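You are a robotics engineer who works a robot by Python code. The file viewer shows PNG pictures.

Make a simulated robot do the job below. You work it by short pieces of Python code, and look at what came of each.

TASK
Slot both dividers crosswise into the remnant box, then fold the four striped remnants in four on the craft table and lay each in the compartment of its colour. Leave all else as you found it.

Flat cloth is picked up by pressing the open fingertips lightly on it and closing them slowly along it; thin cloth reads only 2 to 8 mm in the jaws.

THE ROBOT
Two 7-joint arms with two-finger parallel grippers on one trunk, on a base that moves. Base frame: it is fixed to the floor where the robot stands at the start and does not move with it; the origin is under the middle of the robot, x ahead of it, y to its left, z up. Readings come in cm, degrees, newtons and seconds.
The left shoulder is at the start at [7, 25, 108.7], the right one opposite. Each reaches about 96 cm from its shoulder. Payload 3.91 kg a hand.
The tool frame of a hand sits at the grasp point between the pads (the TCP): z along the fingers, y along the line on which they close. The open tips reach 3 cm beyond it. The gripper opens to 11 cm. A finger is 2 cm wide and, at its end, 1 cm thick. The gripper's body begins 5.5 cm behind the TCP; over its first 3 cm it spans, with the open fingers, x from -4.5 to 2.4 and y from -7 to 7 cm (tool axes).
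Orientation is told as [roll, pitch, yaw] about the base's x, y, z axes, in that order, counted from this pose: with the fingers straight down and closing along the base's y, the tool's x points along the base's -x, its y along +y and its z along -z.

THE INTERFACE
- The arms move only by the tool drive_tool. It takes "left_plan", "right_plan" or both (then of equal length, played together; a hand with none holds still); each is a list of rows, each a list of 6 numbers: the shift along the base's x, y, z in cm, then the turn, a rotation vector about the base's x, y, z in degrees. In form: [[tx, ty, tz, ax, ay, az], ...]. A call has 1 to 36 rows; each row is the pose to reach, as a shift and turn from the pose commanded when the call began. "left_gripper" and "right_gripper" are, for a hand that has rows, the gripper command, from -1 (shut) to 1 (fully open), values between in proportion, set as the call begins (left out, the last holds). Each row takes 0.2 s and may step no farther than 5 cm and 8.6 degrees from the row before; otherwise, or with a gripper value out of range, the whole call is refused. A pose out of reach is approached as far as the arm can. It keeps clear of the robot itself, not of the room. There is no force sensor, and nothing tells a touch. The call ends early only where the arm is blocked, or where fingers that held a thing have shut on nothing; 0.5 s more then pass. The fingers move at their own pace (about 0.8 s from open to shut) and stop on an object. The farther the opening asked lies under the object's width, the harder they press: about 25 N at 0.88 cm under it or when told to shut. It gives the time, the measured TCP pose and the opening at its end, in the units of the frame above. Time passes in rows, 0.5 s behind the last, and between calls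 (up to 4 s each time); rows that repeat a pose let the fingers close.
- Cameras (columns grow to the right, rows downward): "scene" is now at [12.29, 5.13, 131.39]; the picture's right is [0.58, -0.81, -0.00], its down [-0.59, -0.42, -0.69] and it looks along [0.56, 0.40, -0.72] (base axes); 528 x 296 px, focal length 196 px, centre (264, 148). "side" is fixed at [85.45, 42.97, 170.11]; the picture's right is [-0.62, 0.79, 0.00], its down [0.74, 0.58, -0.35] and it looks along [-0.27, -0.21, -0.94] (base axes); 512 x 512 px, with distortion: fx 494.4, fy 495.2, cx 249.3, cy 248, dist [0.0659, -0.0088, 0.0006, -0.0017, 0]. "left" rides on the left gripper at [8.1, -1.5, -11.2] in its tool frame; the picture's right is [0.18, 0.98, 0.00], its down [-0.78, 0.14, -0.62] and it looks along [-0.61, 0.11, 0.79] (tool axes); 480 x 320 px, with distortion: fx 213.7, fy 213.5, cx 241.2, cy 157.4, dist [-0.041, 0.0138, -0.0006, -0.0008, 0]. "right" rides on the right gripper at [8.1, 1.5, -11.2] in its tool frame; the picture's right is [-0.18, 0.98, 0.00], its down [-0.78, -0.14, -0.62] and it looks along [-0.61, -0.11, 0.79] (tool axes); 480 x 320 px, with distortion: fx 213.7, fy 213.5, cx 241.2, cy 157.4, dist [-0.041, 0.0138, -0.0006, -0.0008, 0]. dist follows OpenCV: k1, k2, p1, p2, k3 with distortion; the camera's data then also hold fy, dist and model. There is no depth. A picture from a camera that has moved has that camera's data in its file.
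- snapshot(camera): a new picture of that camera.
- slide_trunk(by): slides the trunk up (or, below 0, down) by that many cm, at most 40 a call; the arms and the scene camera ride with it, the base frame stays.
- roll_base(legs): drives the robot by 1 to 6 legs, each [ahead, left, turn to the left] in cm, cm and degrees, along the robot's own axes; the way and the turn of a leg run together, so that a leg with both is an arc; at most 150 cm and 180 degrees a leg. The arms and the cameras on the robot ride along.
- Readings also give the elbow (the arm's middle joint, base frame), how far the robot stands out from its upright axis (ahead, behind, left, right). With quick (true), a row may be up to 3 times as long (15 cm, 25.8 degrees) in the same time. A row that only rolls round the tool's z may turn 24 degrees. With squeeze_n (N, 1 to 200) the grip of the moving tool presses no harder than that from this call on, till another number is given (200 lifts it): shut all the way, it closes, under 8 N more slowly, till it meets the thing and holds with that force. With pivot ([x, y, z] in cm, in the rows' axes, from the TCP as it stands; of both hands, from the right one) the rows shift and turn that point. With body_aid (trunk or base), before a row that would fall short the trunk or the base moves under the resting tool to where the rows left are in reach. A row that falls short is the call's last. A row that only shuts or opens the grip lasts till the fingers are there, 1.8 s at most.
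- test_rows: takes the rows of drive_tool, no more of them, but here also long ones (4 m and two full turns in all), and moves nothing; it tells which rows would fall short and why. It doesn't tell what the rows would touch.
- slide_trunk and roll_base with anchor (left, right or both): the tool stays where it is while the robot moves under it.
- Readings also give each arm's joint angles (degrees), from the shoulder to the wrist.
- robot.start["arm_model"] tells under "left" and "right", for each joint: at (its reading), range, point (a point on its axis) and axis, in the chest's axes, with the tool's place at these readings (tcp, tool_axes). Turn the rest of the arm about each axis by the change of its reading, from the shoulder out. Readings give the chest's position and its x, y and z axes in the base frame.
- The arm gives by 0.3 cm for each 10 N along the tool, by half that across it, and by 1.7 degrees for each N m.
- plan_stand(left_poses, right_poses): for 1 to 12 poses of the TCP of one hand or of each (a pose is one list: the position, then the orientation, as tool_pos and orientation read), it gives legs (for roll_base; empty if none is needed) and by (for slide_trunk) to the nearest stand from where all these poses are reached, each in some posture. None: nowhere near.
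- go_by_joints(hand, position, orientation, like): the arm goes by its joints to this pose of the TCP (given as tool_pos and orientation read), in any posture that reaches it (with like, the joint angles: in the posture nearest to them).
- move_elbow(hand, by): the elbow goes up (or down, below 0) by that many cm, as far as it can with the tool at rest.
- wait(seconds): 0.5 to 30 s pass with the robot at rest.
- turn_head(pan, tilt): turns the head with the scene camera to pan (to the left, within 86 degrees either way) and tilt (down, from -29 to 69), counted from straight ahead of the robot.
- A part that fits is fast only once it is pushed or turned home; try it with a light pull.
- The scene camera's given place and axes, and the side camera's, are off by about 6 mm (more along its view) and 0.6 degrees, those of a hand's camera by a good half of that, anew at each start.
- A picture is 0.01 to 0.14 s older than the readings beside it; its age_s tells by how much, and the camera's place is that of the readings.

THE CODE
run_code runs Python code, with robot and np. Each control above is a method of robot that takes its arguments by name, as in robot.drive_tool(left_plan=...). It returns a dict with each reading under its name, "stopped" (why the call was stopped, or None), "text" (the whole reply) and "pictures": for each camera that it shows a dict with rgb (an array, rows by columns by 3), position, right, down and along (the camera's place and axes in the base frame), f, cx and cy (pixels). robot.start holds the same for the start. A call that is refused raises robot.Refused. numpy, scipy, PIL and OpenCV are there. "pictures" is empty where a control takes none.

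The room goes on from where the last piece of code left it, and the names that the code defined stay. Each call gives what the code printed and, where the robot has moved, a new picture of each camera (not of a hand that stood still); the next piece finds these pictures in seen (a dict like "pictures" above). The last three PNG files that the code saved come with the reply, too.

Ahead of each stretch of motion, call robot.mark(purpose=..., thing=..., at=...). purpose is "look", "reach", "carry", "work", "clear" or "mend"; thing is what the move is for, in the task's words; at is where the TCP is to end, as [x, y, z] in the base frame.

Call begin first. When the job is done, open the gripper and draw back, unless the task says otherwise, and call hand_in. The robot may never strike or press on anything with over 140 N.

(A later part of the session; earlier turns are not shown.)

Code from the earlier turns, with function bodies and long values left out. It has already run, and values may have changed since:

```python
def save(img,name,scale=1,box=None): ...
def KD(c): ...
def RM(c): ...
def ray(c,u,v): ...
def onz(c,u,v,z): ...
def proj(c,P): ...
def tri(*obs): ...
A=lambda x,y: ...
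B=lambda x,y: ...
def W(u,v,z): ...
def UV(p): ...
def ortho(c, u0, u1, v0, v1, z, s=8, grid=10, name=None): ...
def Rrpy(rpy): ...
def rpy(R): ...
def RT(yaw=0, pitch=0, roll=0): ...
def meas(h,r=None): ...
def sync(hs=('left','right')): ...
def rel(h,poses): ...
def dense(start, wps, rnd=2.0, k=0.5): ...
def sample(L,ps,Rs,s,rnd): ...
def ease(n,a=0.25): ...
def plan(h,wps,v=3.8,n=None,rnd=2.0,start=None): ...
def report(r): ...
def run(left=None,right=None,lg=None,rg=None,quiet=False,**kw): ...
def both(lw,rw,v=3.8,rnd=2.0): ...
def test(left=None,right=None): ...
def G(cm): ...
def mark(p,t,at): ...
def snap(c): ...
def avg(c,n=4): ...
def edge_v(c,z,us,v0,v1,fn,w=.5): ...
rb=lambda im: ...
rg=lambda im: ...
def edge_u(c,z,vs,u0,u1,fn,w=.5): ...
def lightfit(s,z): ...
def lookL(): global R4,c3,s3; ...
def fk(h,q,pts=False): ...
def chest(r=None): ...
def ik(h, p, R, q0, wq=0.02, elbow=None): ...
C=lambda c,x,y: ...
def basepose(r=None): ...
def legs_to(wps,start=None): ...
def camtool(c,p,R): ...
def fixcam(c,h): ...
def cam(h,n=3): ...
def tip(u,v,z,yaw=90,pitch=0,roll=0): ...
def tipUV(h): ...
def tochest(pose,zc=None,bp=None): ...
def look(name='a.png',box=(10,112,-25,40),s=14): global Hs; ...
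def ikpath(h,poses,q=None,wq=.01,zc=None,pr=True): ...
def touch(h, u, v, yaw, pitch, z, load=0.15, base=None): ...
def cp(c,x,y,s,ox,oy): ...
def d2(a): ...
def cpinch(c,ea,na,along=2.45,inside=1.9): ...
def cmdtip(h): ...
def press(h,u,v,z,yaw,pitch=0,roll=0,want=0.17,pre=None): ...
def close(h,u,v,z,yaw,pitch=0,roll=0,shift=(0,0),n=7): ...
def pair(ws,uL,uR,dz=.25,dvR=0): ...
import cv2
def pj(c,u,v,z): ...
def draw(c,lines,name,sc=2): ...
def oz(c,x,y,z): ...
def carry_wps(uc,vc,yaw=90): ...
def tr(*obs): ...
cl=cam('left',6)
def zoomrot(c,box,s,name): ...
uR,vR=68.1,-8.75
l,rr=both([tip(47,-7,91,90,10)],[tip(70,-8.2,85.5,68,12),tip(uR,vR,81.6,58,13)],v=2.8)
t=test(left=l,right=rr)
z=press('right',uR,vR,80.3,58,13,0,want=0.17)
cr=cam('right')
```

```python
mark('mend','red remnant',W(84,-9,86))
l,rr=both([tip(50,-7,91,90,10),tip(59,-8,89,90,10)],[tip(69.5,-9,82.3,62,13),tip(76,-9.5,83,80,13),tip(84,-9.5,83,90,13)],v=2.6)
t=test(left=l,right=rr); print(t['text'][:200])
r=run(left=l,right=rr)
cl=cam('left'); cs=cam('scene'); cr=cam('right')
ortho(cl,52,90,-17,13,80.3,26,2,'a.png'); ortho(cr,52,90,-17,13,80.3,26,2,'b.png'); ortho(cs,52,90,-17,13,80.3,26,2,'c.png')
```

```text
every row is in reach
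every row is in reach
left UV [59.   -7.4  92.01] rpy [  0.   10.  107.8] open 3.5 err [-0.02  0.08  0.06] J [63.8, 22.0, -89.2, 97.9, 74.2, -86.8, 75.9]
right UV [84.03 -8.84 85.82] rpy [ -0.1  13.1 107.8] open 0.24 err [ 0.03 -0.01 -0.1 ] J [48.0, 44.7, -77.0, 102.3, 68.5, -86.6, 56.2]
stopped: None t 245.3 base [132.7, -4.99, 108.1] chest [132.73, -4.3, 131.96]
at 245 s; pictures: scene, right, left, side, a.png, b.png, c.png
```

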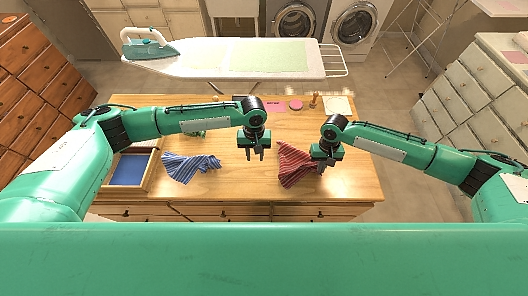

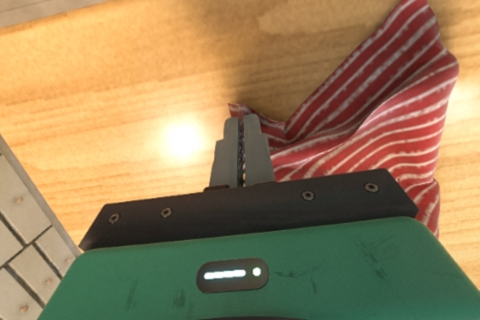

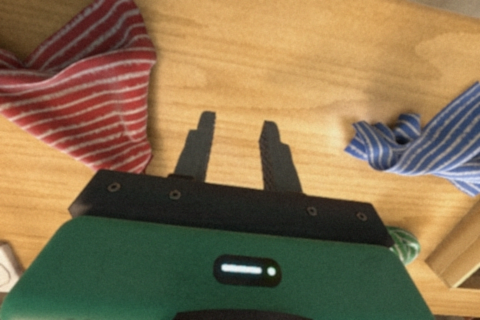

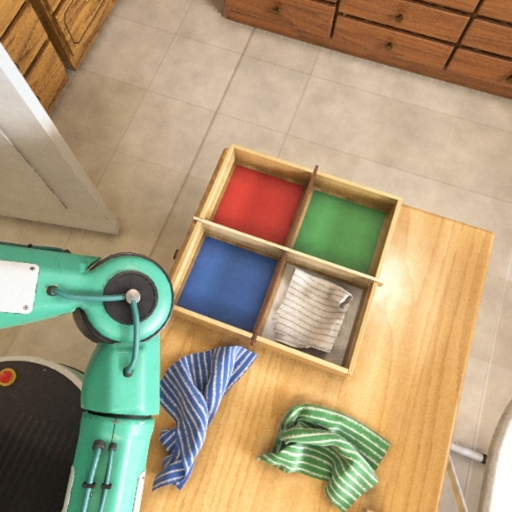

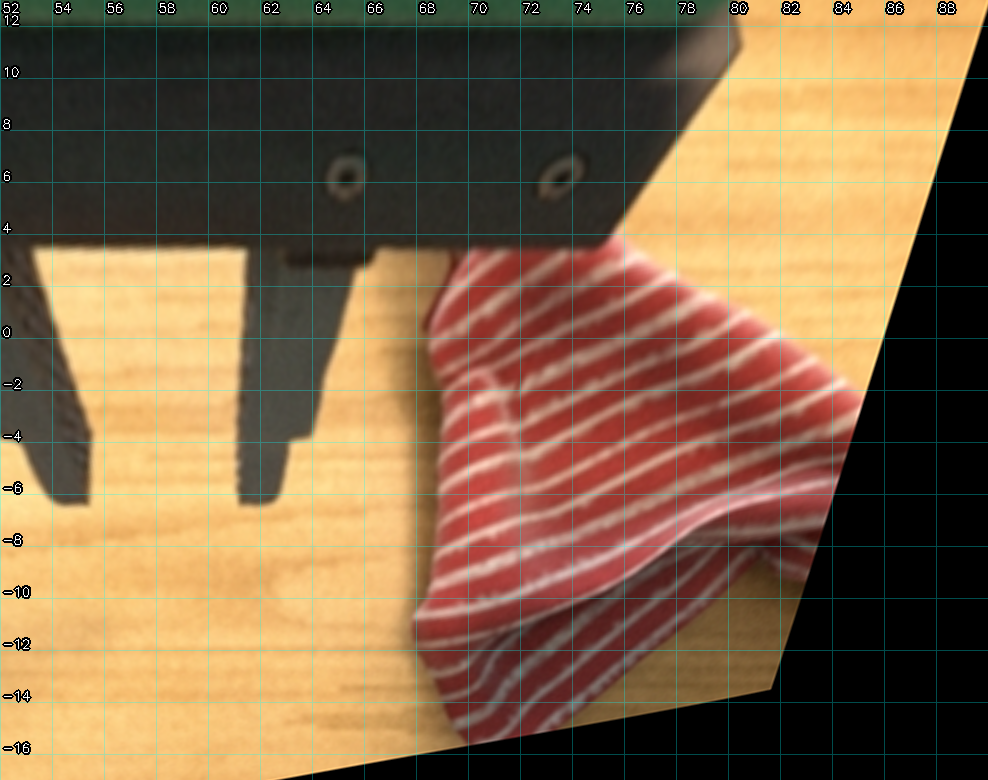

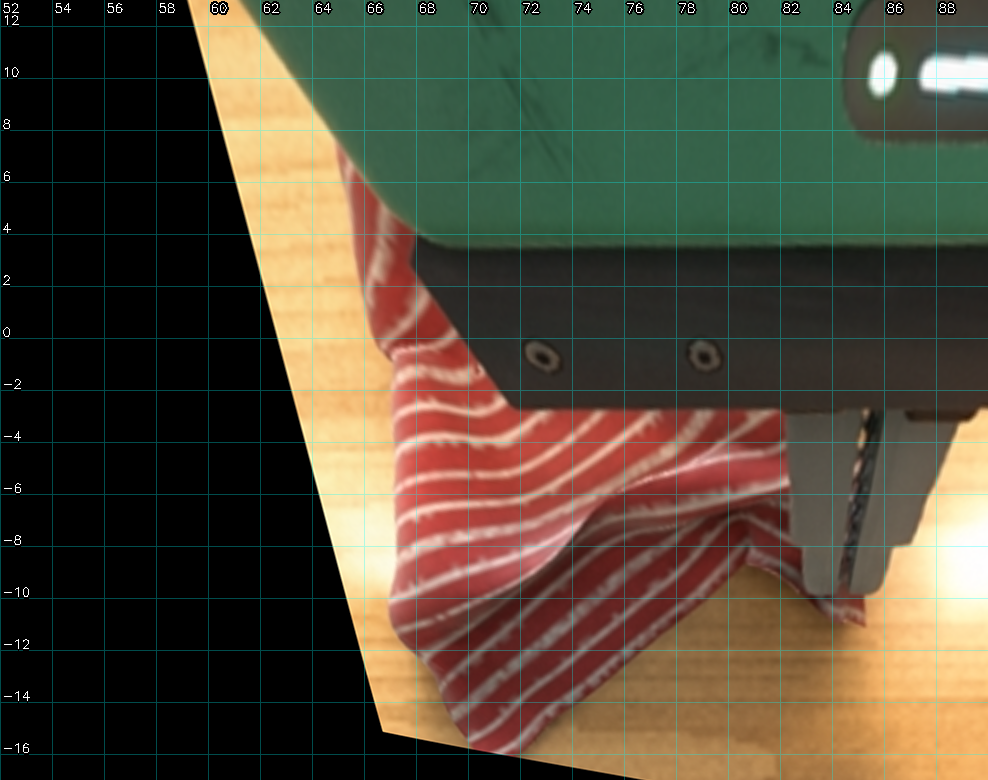

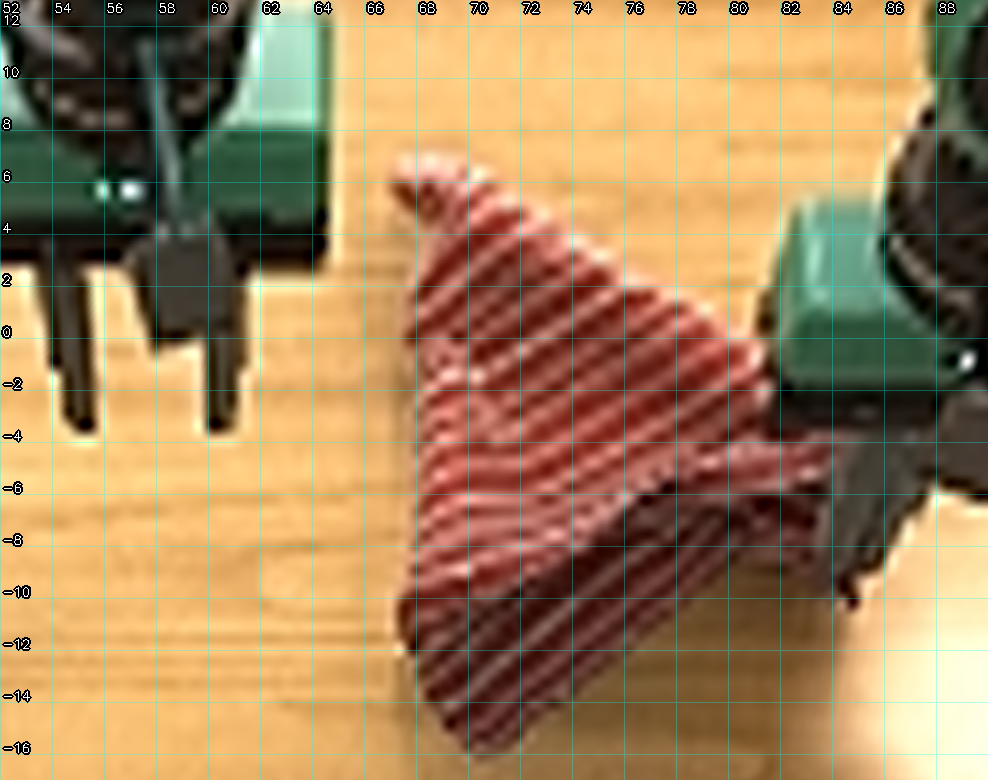

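```python
mark('mend','red remnant',W(69,-10,90))
l,rr=both([tip(62,-9,89,100,10),tip(69,-10.5,87,125,12)],[tip(84.5,-7,83.5,90,10,18),tip(85,-4.5,84,90,5,33)],v=2.6)
t=test(left=l,right=rr); print(t['text'][:300])
if t['text'].count('every row')>=2:
    r=run(left=l,right=rr)
    cl=cam('left'); cs=cam('scene'); cr=cam('right')
    ortho(cl,60,90,-20,6,80.3,30,2,'a.png'); ortho(cr,60,90,-20,6,80.3,30,2,'b.png'); zoomrot(cl,(100,0,340,190),4,'c.png')
```

```text
every row is in reach
every row is in reach
at 245 s; pictures: scene, side
```

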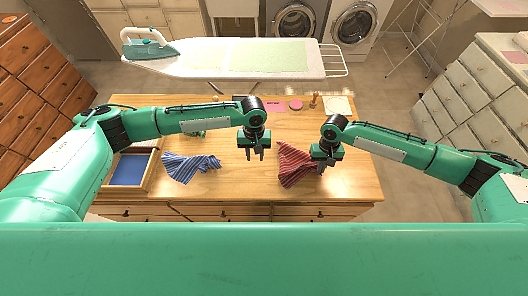

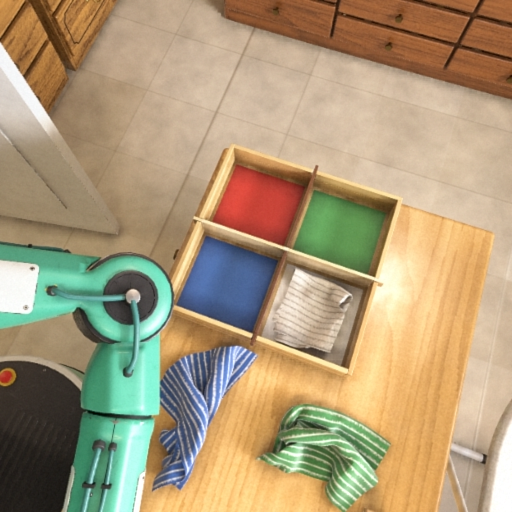

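```python
r=run(left=l,right=rr)
cl=cam('left'); cs=cam('scene'); cr=cam('right')
ortho(cl,60,90,-20,6,80.3,30,2,'a.png'); ortho(cr,60,90,-20,6,80.3,30,2,'b.png'); zoomrot(cl,(100,0,340,190),4,'c.png')
```

```text
left UV [68.61 -9.91 89.9 ] rpy [  0.   11.8 142.6] open 3.5 err [-0.06  0.07 -0.03] J [57.5, 12.3, -86.0, 93.1, 68.7, -83.5, 113.9]
right UV [86.61 -4.26 86.4 ] rpy [ 33.    5.  107.9] open 0.24 err [-0.03  0.01 -0.11] J [37.5, 53.4, -62.8, 95.5, 91.3, -61.4, 28.2]
stopped: None t 248.2 base [132.7, -4.99, 108.1] chest [132.84, -4.31, 131.87]
at 248 s; pictures: scene, right, left, side, a.png, b.png, c.png
```

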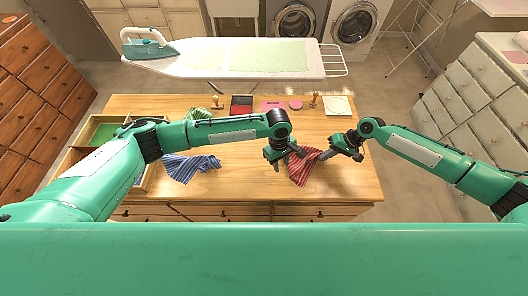

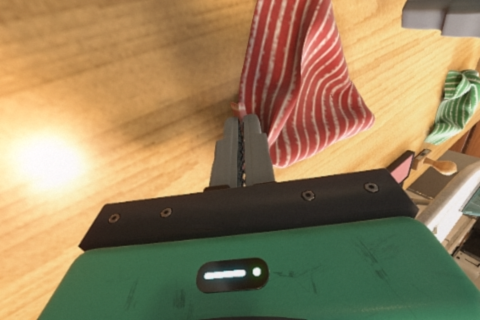

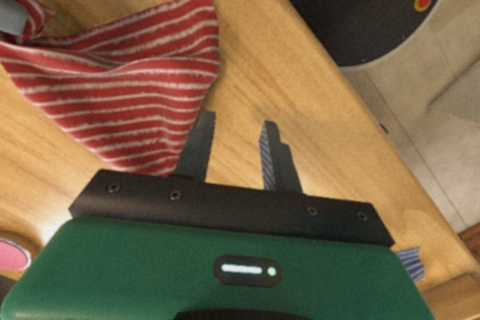

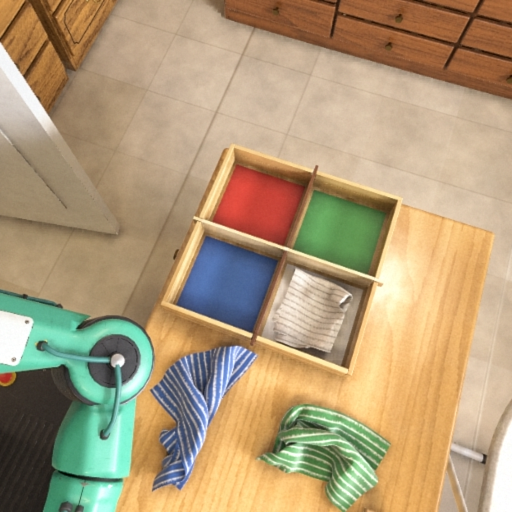

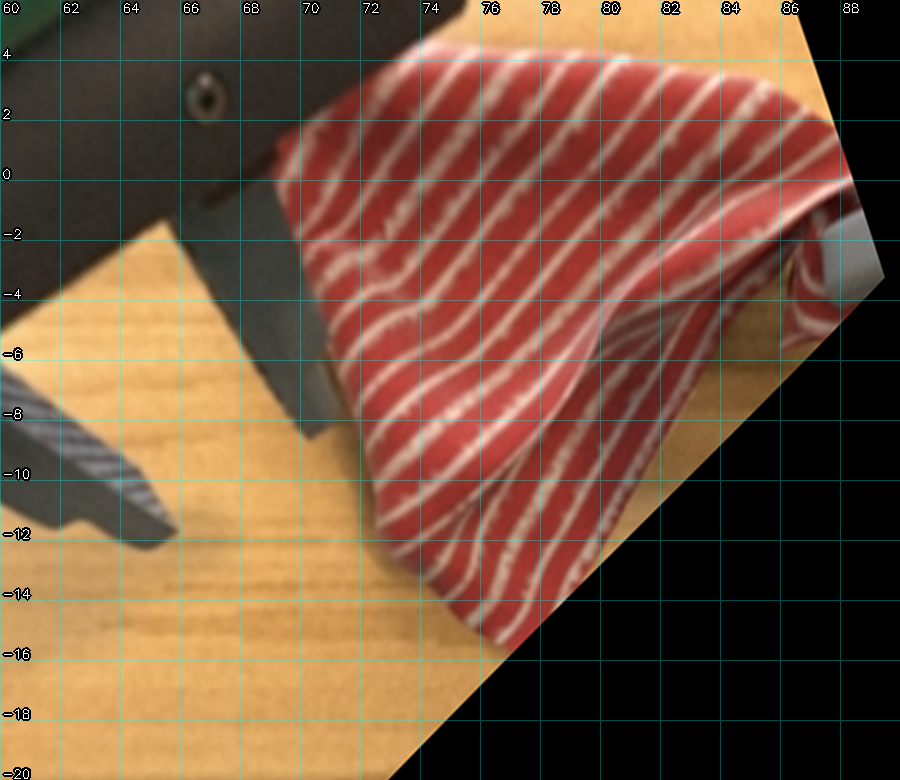

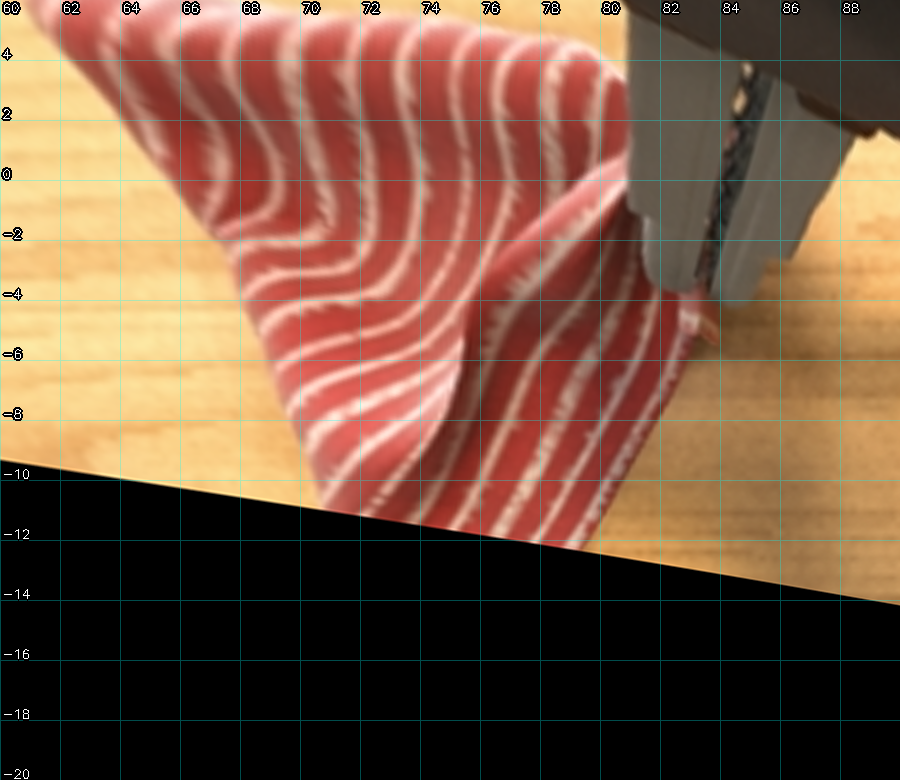

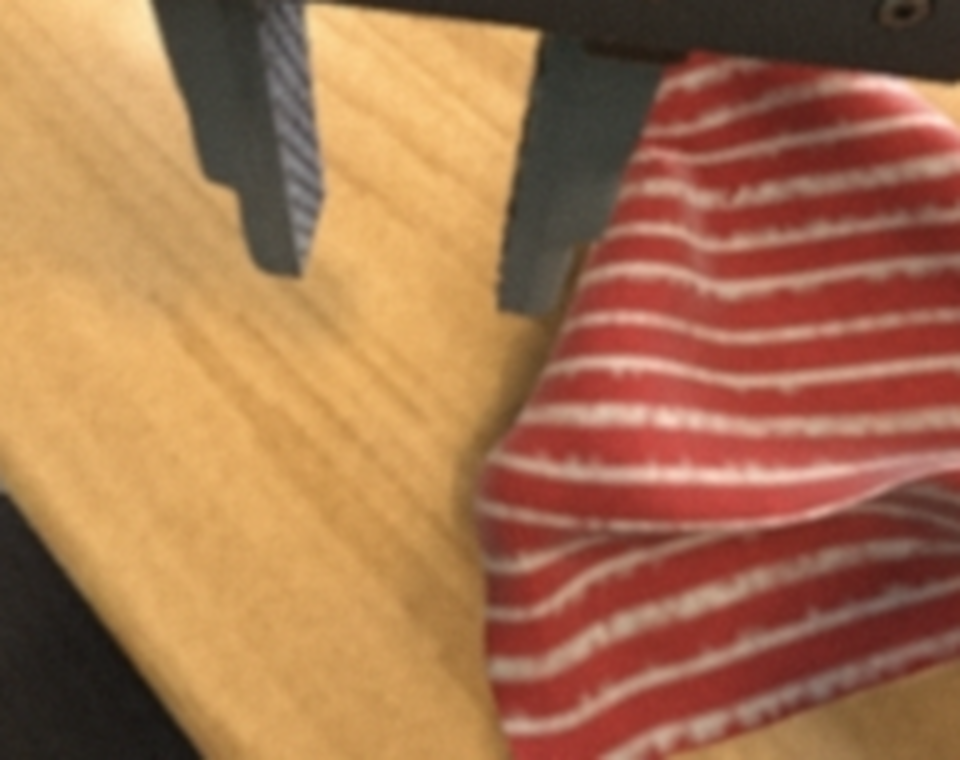

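```python
print([j['range'] for j in robot.start['arm_model']['left']['joints']] if 'joints' in robot.start['arm_model']['left'] else robot.start['arm_model']['left'])
mark('mend','red remnant',W(76.6,-12.8,87))
p=plan('left',[tip(76.4,-13,84.2,143,12)],v=2.6)
t=test(left=p); print(t['text'][:300])
if 'every row' in t['text']:
    r=run(left=p)
    cl=cam('left'); cs=cam('scene')
    ortho(cl,68,88,-20,0,80.5,40,2,'a.png'); ortho(cs,60,95,-20,10,80.5,24,2,'b.png'); zoomrot(cl,(130,10,340,190),4,'c.png')
```

```text
{'at': [4.27, 88.44, 20.71, 121.41, 102.58, -111.71, 33.83], 'range': [[-66.0, 170.0], [-23.0, 147.0], [-147.0, 147.0], [2.0, 144.0], [-164.0, 164.0], [-115.0, 115.0], [-172.0, 172.0]], 'point': [[6.65, 17.25, 0.09], [6.65, 24.81, 0.1], [6.67, 36.81, -0.21], [8.54, 64.81, -0.06], [18.62, 60.45, 4.79], [38.03, 47.53, 14.25], [38.05, 47.5, 8.75]], 'axis': [[0.0, -1.0, -0.0018], [0.997, -0.0001, 0.0777], [-0.0021, -0.9997, 0.0253], [0.4253, -0.0238, -0.9048], [-0.7713, 0.5135, -0.3761], [-0.5548, -0.832, 0.0019], [-0.0044, 0.0053, 1.0]], 'slides': [False, False, False, False, False, False, False], 'tcp': [38.11, 47.43, -4.75], 'tool_axes': [[-1.0, -0.0023, -0.0044], [-0.0022, 1.0, -0.0053], [0.0044, -0.0053, -1.0]]}
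every row is in reach
every row is in reach
left UV [ 75.93 -12.61  87.19] rpy [  0.3  11.8 160.9] open 3.5 err [0.02 0.02 0.06] J [52.7, 3.6, -86.6, 87.6, 61.1, -80.8, 135.1]
right UV [86.62 -4.26 86.4 ] rpy [ 33.    5.  107.9] open 0.24 err [-0.02  0.01 -0.11] J [37.6, 53.4, -62.8, 95.5, 91.3, -61.5, 28.2]
stopped: None t 249.6 base [132.7, -4.99, 108.1] chest [132.89, -4.3, 131.88]
at 250 s; pictures: scene, left, side, a.png, b.png, c.png
```

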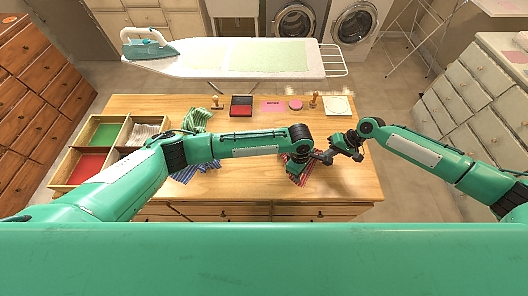

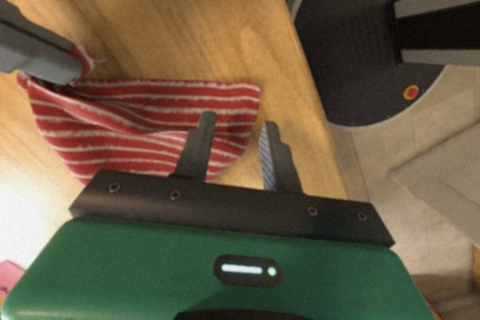

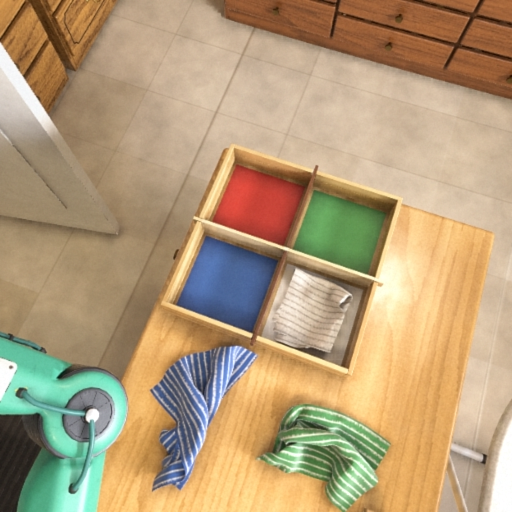

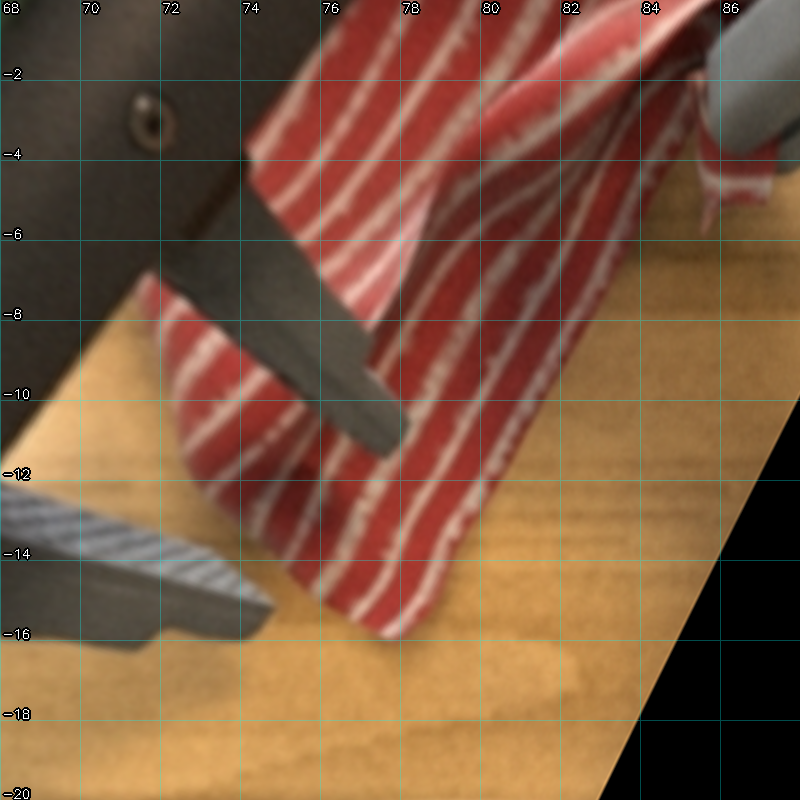

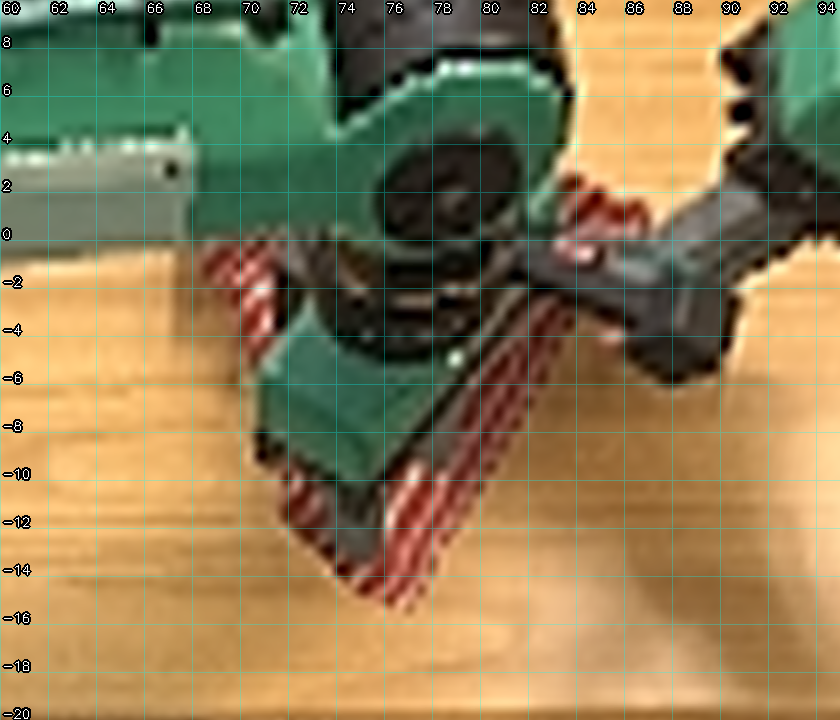

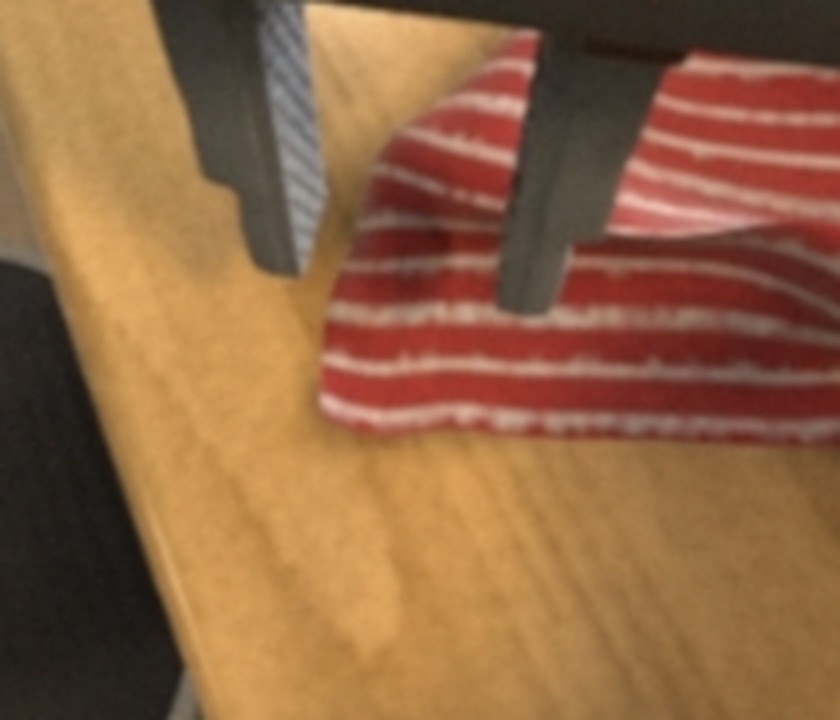

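```python
uL,vL=77.5,-12.7
mark('mend','red remnant',W(uL,vL,83.3))
r=run(left=plan('left',[tip(uL,vL,81.4,148,13)],v=2.2),quiet=True)
z=press('left',uL,vL,80.25,148,13,0,want=0.2); print(z,tipUV('left'))
cl=cam('left'); zoomrot(cl,(130,10,340,190),4,'a.png')
close('left',uL,vL,z,148,13,0)
cl=cam('left'); zoomrot(cl,(130,10,340,190),4,'b.png')
```

```text
left give 0.17 tip [ 77.5  -12.73  80.42] cmd z 80.22
80.2168898056443 [ 77.5  -12.73  80.42]
left opening 0.22 0.2
at 255 s; pictures: scene, left, side, a.png, b.png
```

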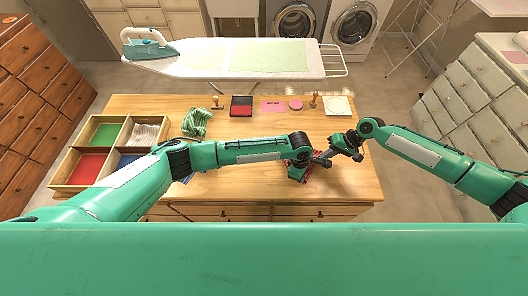

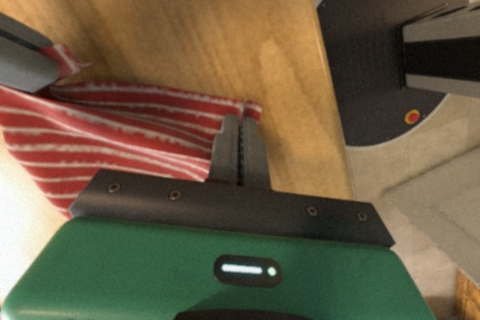

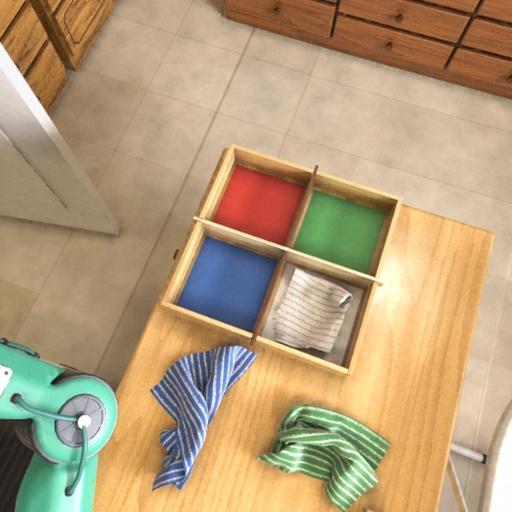

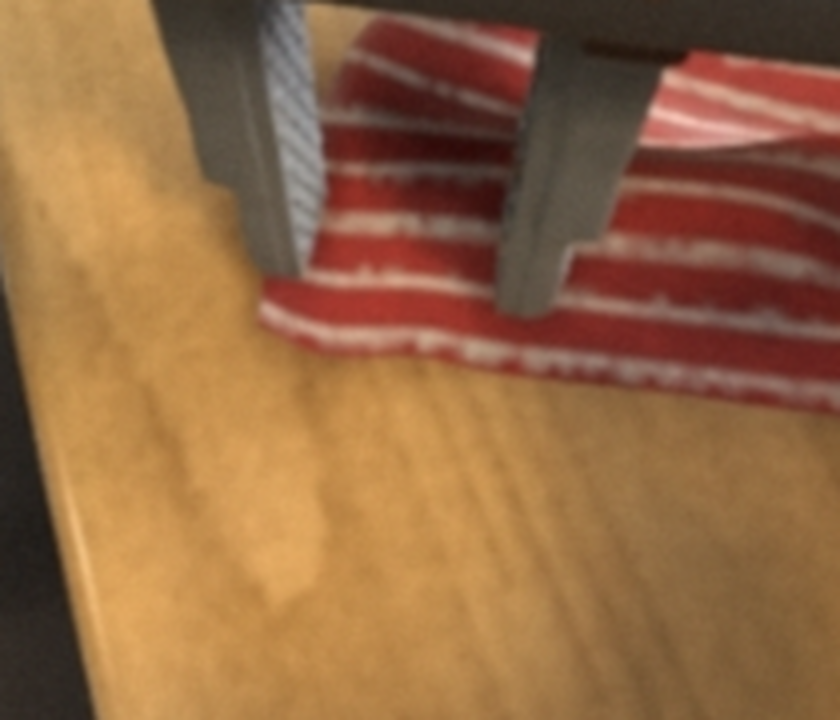

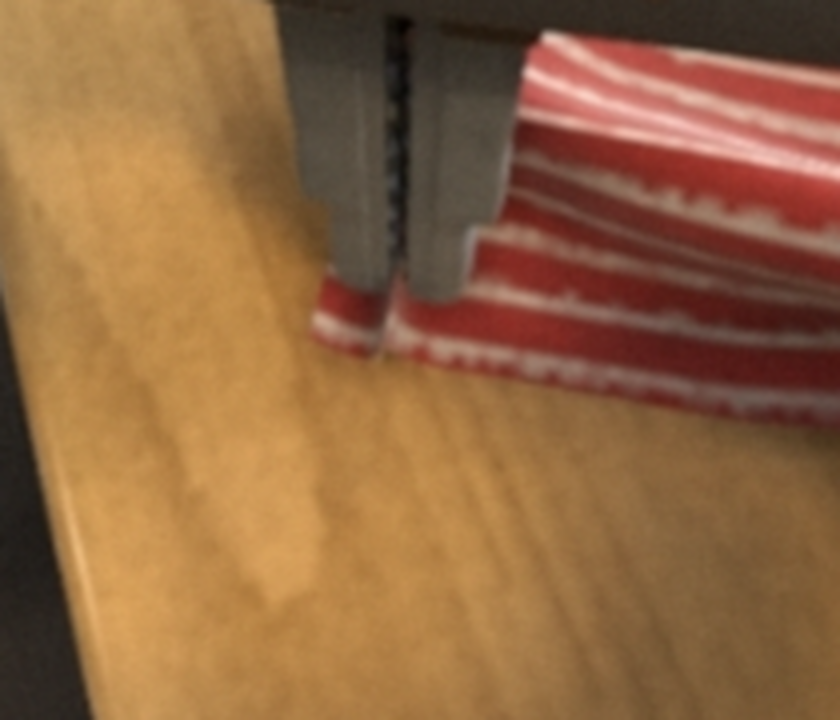

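```python
mark('mend','red remnant',W(58,-11,107))
l,rr=both([tip(74,-12.2,86,135,13,-5),tip(66,-11.5,95,108,18,-12),tip(58.3,-11,104,90,22,-14)],
          [tip(83.5,-5.5,88,90,8,28),tip(78.5,-9,96,90,15,20),tip(72,-11,104.2,90,22,14)],v=3.4)
t=test(left=l,right=rr); print(t['text'][:400])
if 'every row' in t['text']:
    r=run(left=l,right=rr)
    cl=cam('left'); cs=cam('scene'); cr=cam('right')
    zoomrot(cl,(0,0,480,200),2,'a.png'); zoomrot(cr,(0,0,480,200),2,'b.png'); save(cs['rgb'],'c.png',6,(200,80,340,210))
```

```text
every row is in reach
every row is in reach
left UV [ 57.49  -9.88 106.78] rpy [-13.8  22.  107.9] open 0.2 err [-0.09  0.01  0.08] J [67.2, 30.0, -74.2, 108.0, 96.7, -91.4, 78.6]
right UV [ 72.65  -9.84 106.78] rpy [ 14.2  21.9 107.9] open 0.26 err [-0.09  0.04 -0.12] J [61.3, 38.1, -66.5, 111.7, 96.0, -96.1, 73.9]
stopped: None t 258.0 base [132.7, -5.0, 108.1] chest [132.69, -4.33, 131.9]
at 259 s; pictures: scene, right, left, side, a.png, b.png, c.png
```

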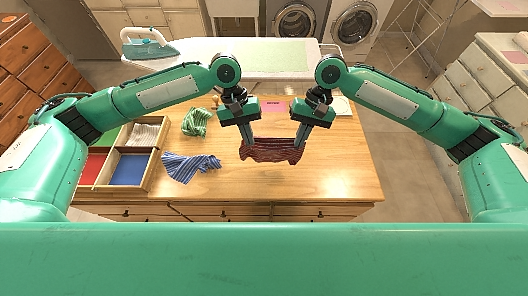

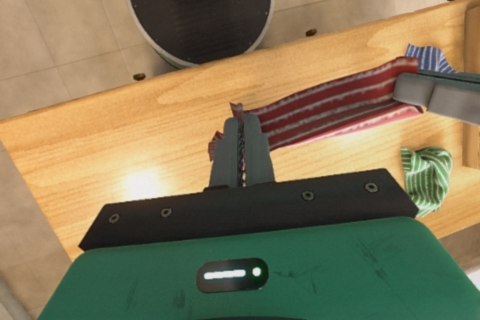

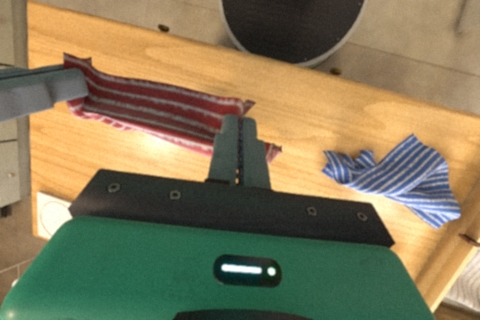

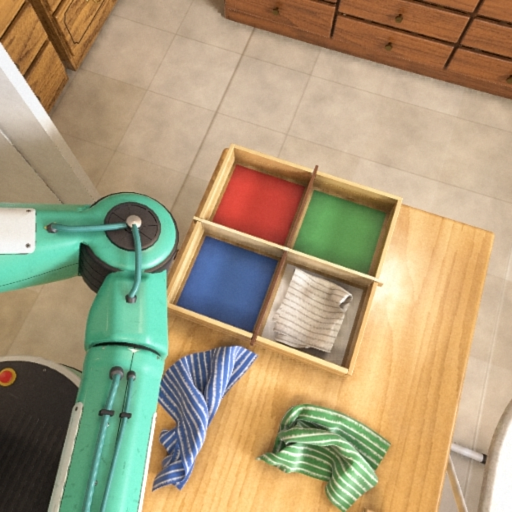

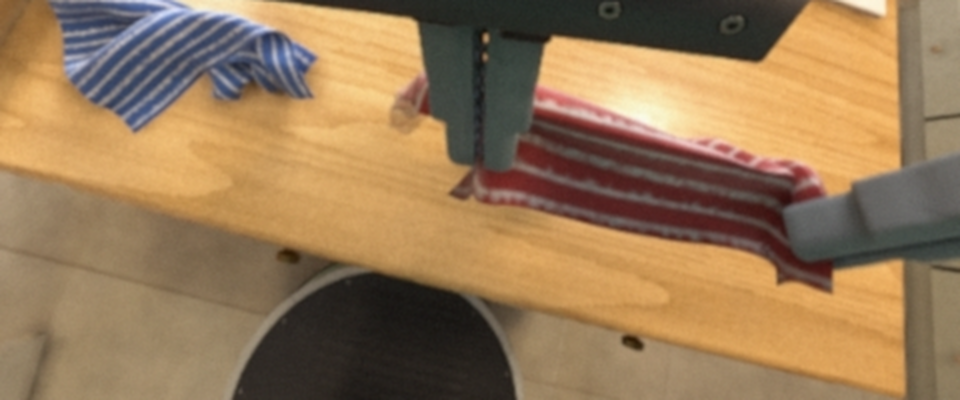

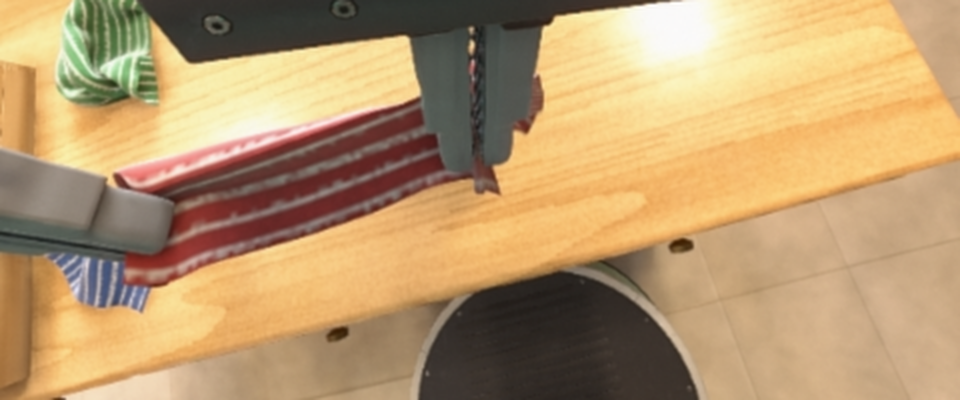

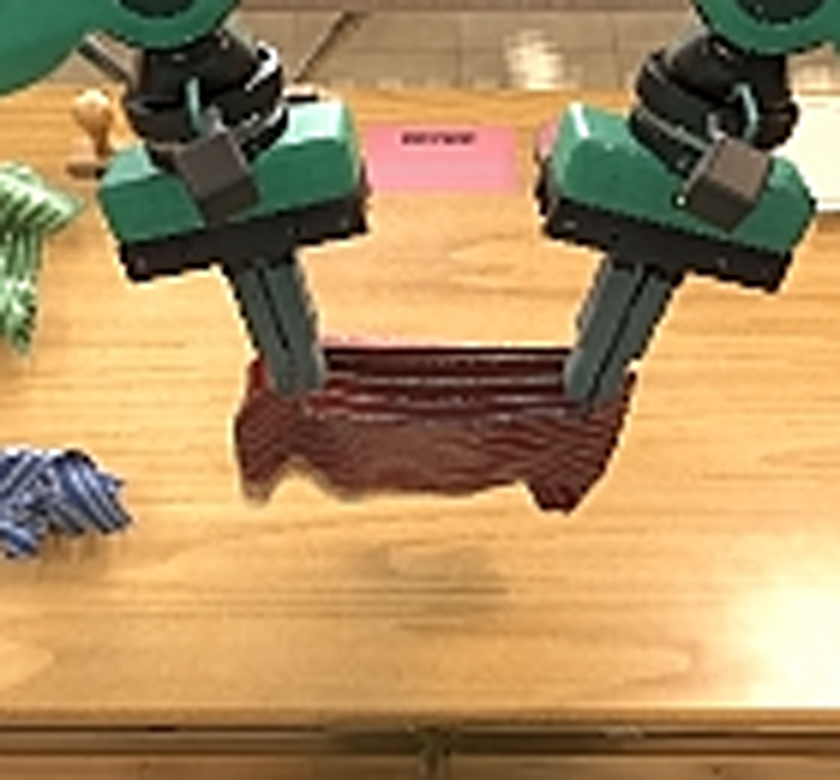

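```python
def pair2(ws,uL,uR,dz=0.2,rl=10):
    return [tip(uL,v,z,90,p,-rl) for v,z,p in ws],[tip(uR,v,z+dz,90,p,rl) for v,z,p in ws]
UL,UR=58.0,72.4
mark('mend','red remnant',W(UL,12,89))
l,rr=both(*pair2([(-10.5,101.5,24),(-6.5,96,28),(-0.5,90.5,32),(5.5,87.5,35),(10.5,86.5,35)],UL,UR),v=2.8)
t=test(left=l,right=rr); print(t['text'][:400])
if 'every row' in t['text']:
    r=run(left=l,right=rr)
    cl=cam('left'); cs=cam('scene'); cr=cam('right')
    ortho(cl,47,83,-16,16,80.2,24,2,'a.png'); ortho(cr,47,83,-16,16,80.2,24,2,'b.png'); ortho(cs,47,83,-16,16,80.2,24,2,'c.png')
```

```text
left hand would fall short: row 12, 13 (row 12: joint 4 at its end (1 is at the shoulder); short by 0.7 cm and 0.0 degrees; the last pose is in reach with the trunk moved by -5.0 cm; with body_aid the robot looks for a place from which the rows are in reach)
left hand would fall short: row 12, 13 (row 12: joint 4 at its end (1 is at the shoulder); short by 0.7 cm and 0.0 degrees; the last pose is in reach with the trunk moved by -5.0 cm; with body_aid the robot looks for a place from which the rows are in reach)
at 259 s; pictures: scene, side
```

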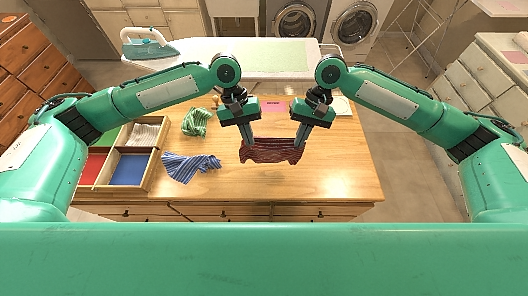

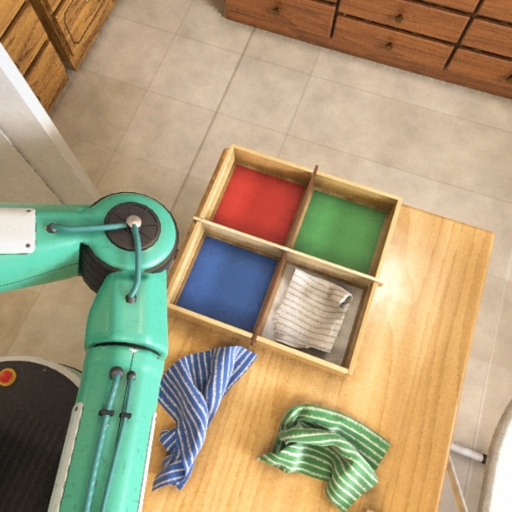

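```python
l,rr=both(*pair2([(-11.5,101.5,22),(-7.5,96,22),(-1.5,90.5,22),(4.5,87.8,20),(9,87,18)],UL,UR),v=2.8)
t=test(left=l,right=rr)
if 'every row' in t['text']:
    r=run(left=l,right=rr)
    cl=cam('left'); cs=cam('scene'); cr=cam('right')
    ortho(cl,47,83,-16,16,80.2,24,2,'a.png'); ortho(cr,47,83,-16,16,80.2,24,2,'b.png'); ortho(cs,47,83,-16,16,80.2,24,2,'c.png')
```

```text
every row is in reach
left UV [57.44  9.99 89.84] rpy [ -9.8  17.9 107.7] open 0.2 err [-0.06  0.06  0.03] J [64.9, 11.1, -80.0, 54.2, 86.3, -86.1, 41.7]
right UV [72.77  9.92 89.94] rpy [ 10.4  18.2 108.1] open 0.35 err [-0.15 -0.04 -0.07] J [61.4, 18.7, -73.2, 59.6, 82.5, -89.6, 39.0]
stopped: None t 263.0 base [132.7, -5.0, 108.1] chest [132.67, -4.22, 131.98]
at 263 s; pictures: scene, right, left, side, a.png, b.png, c.png
```

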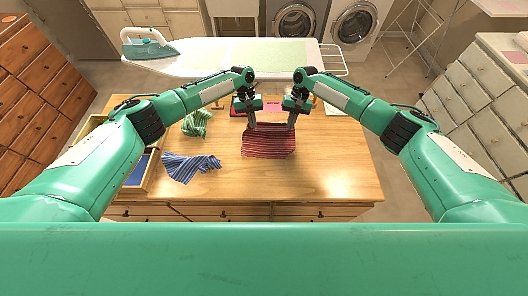

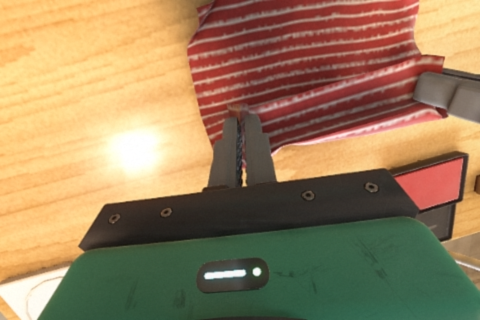

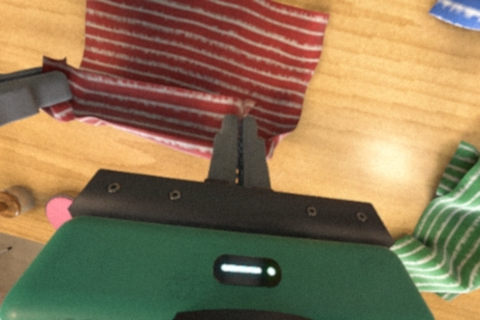

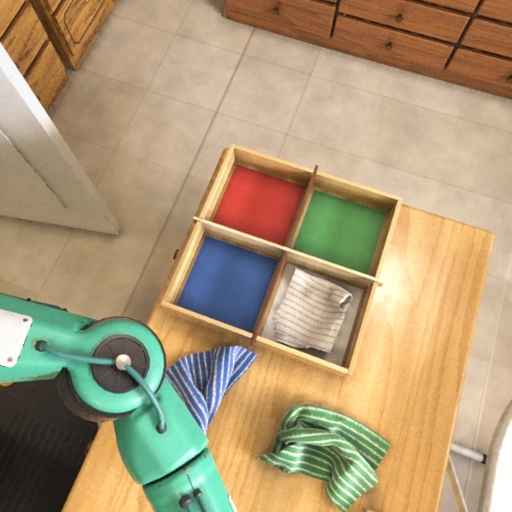

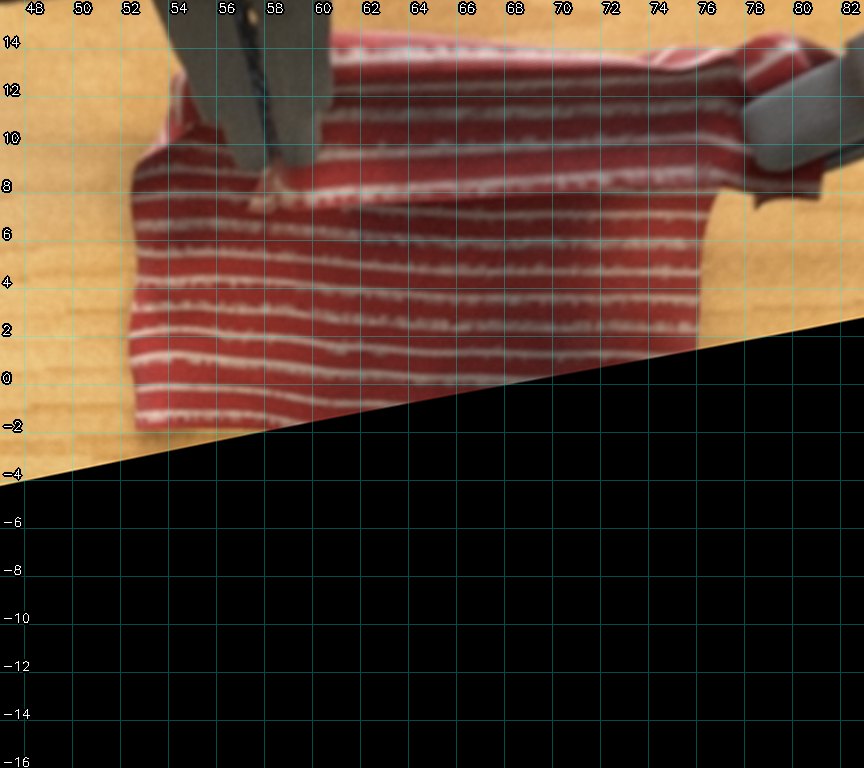

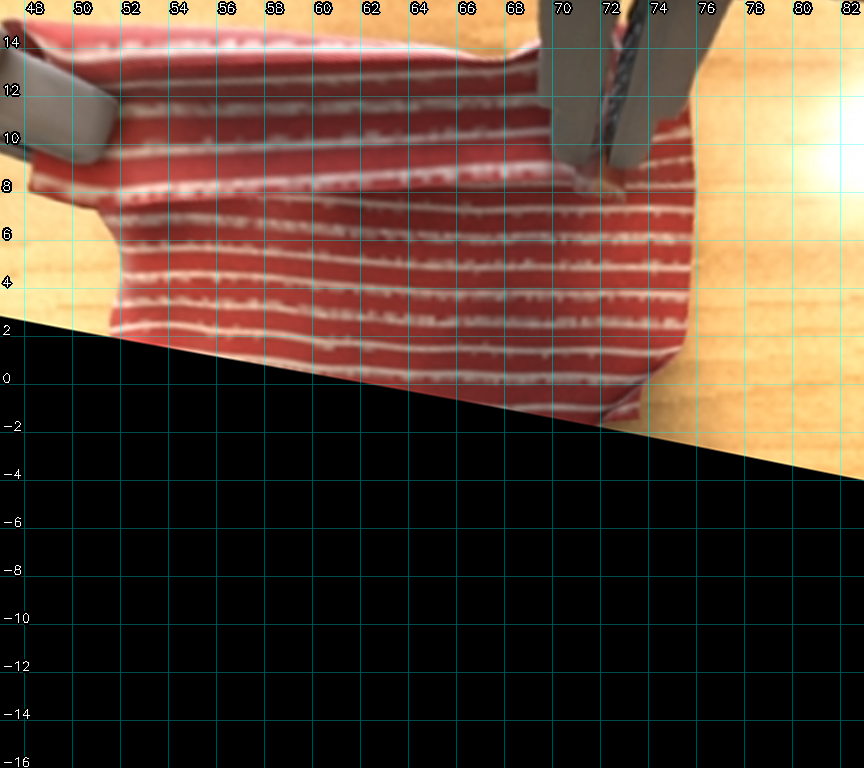

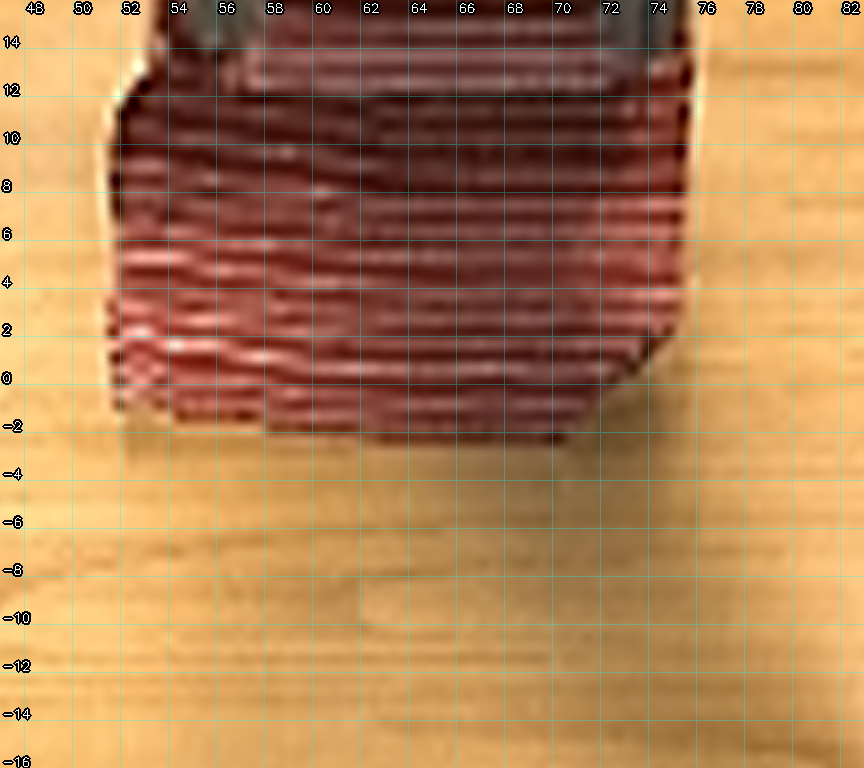

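```python
cr=cam('right',8); cs=cam('scene',8)
zoomrot(cr,(170,0,280,70),9,'a.png'); save(cs['rgb'],'b.png',14,(235,120,305,170))
```

```text
at 263 s; pictures: a.png, b.png
```

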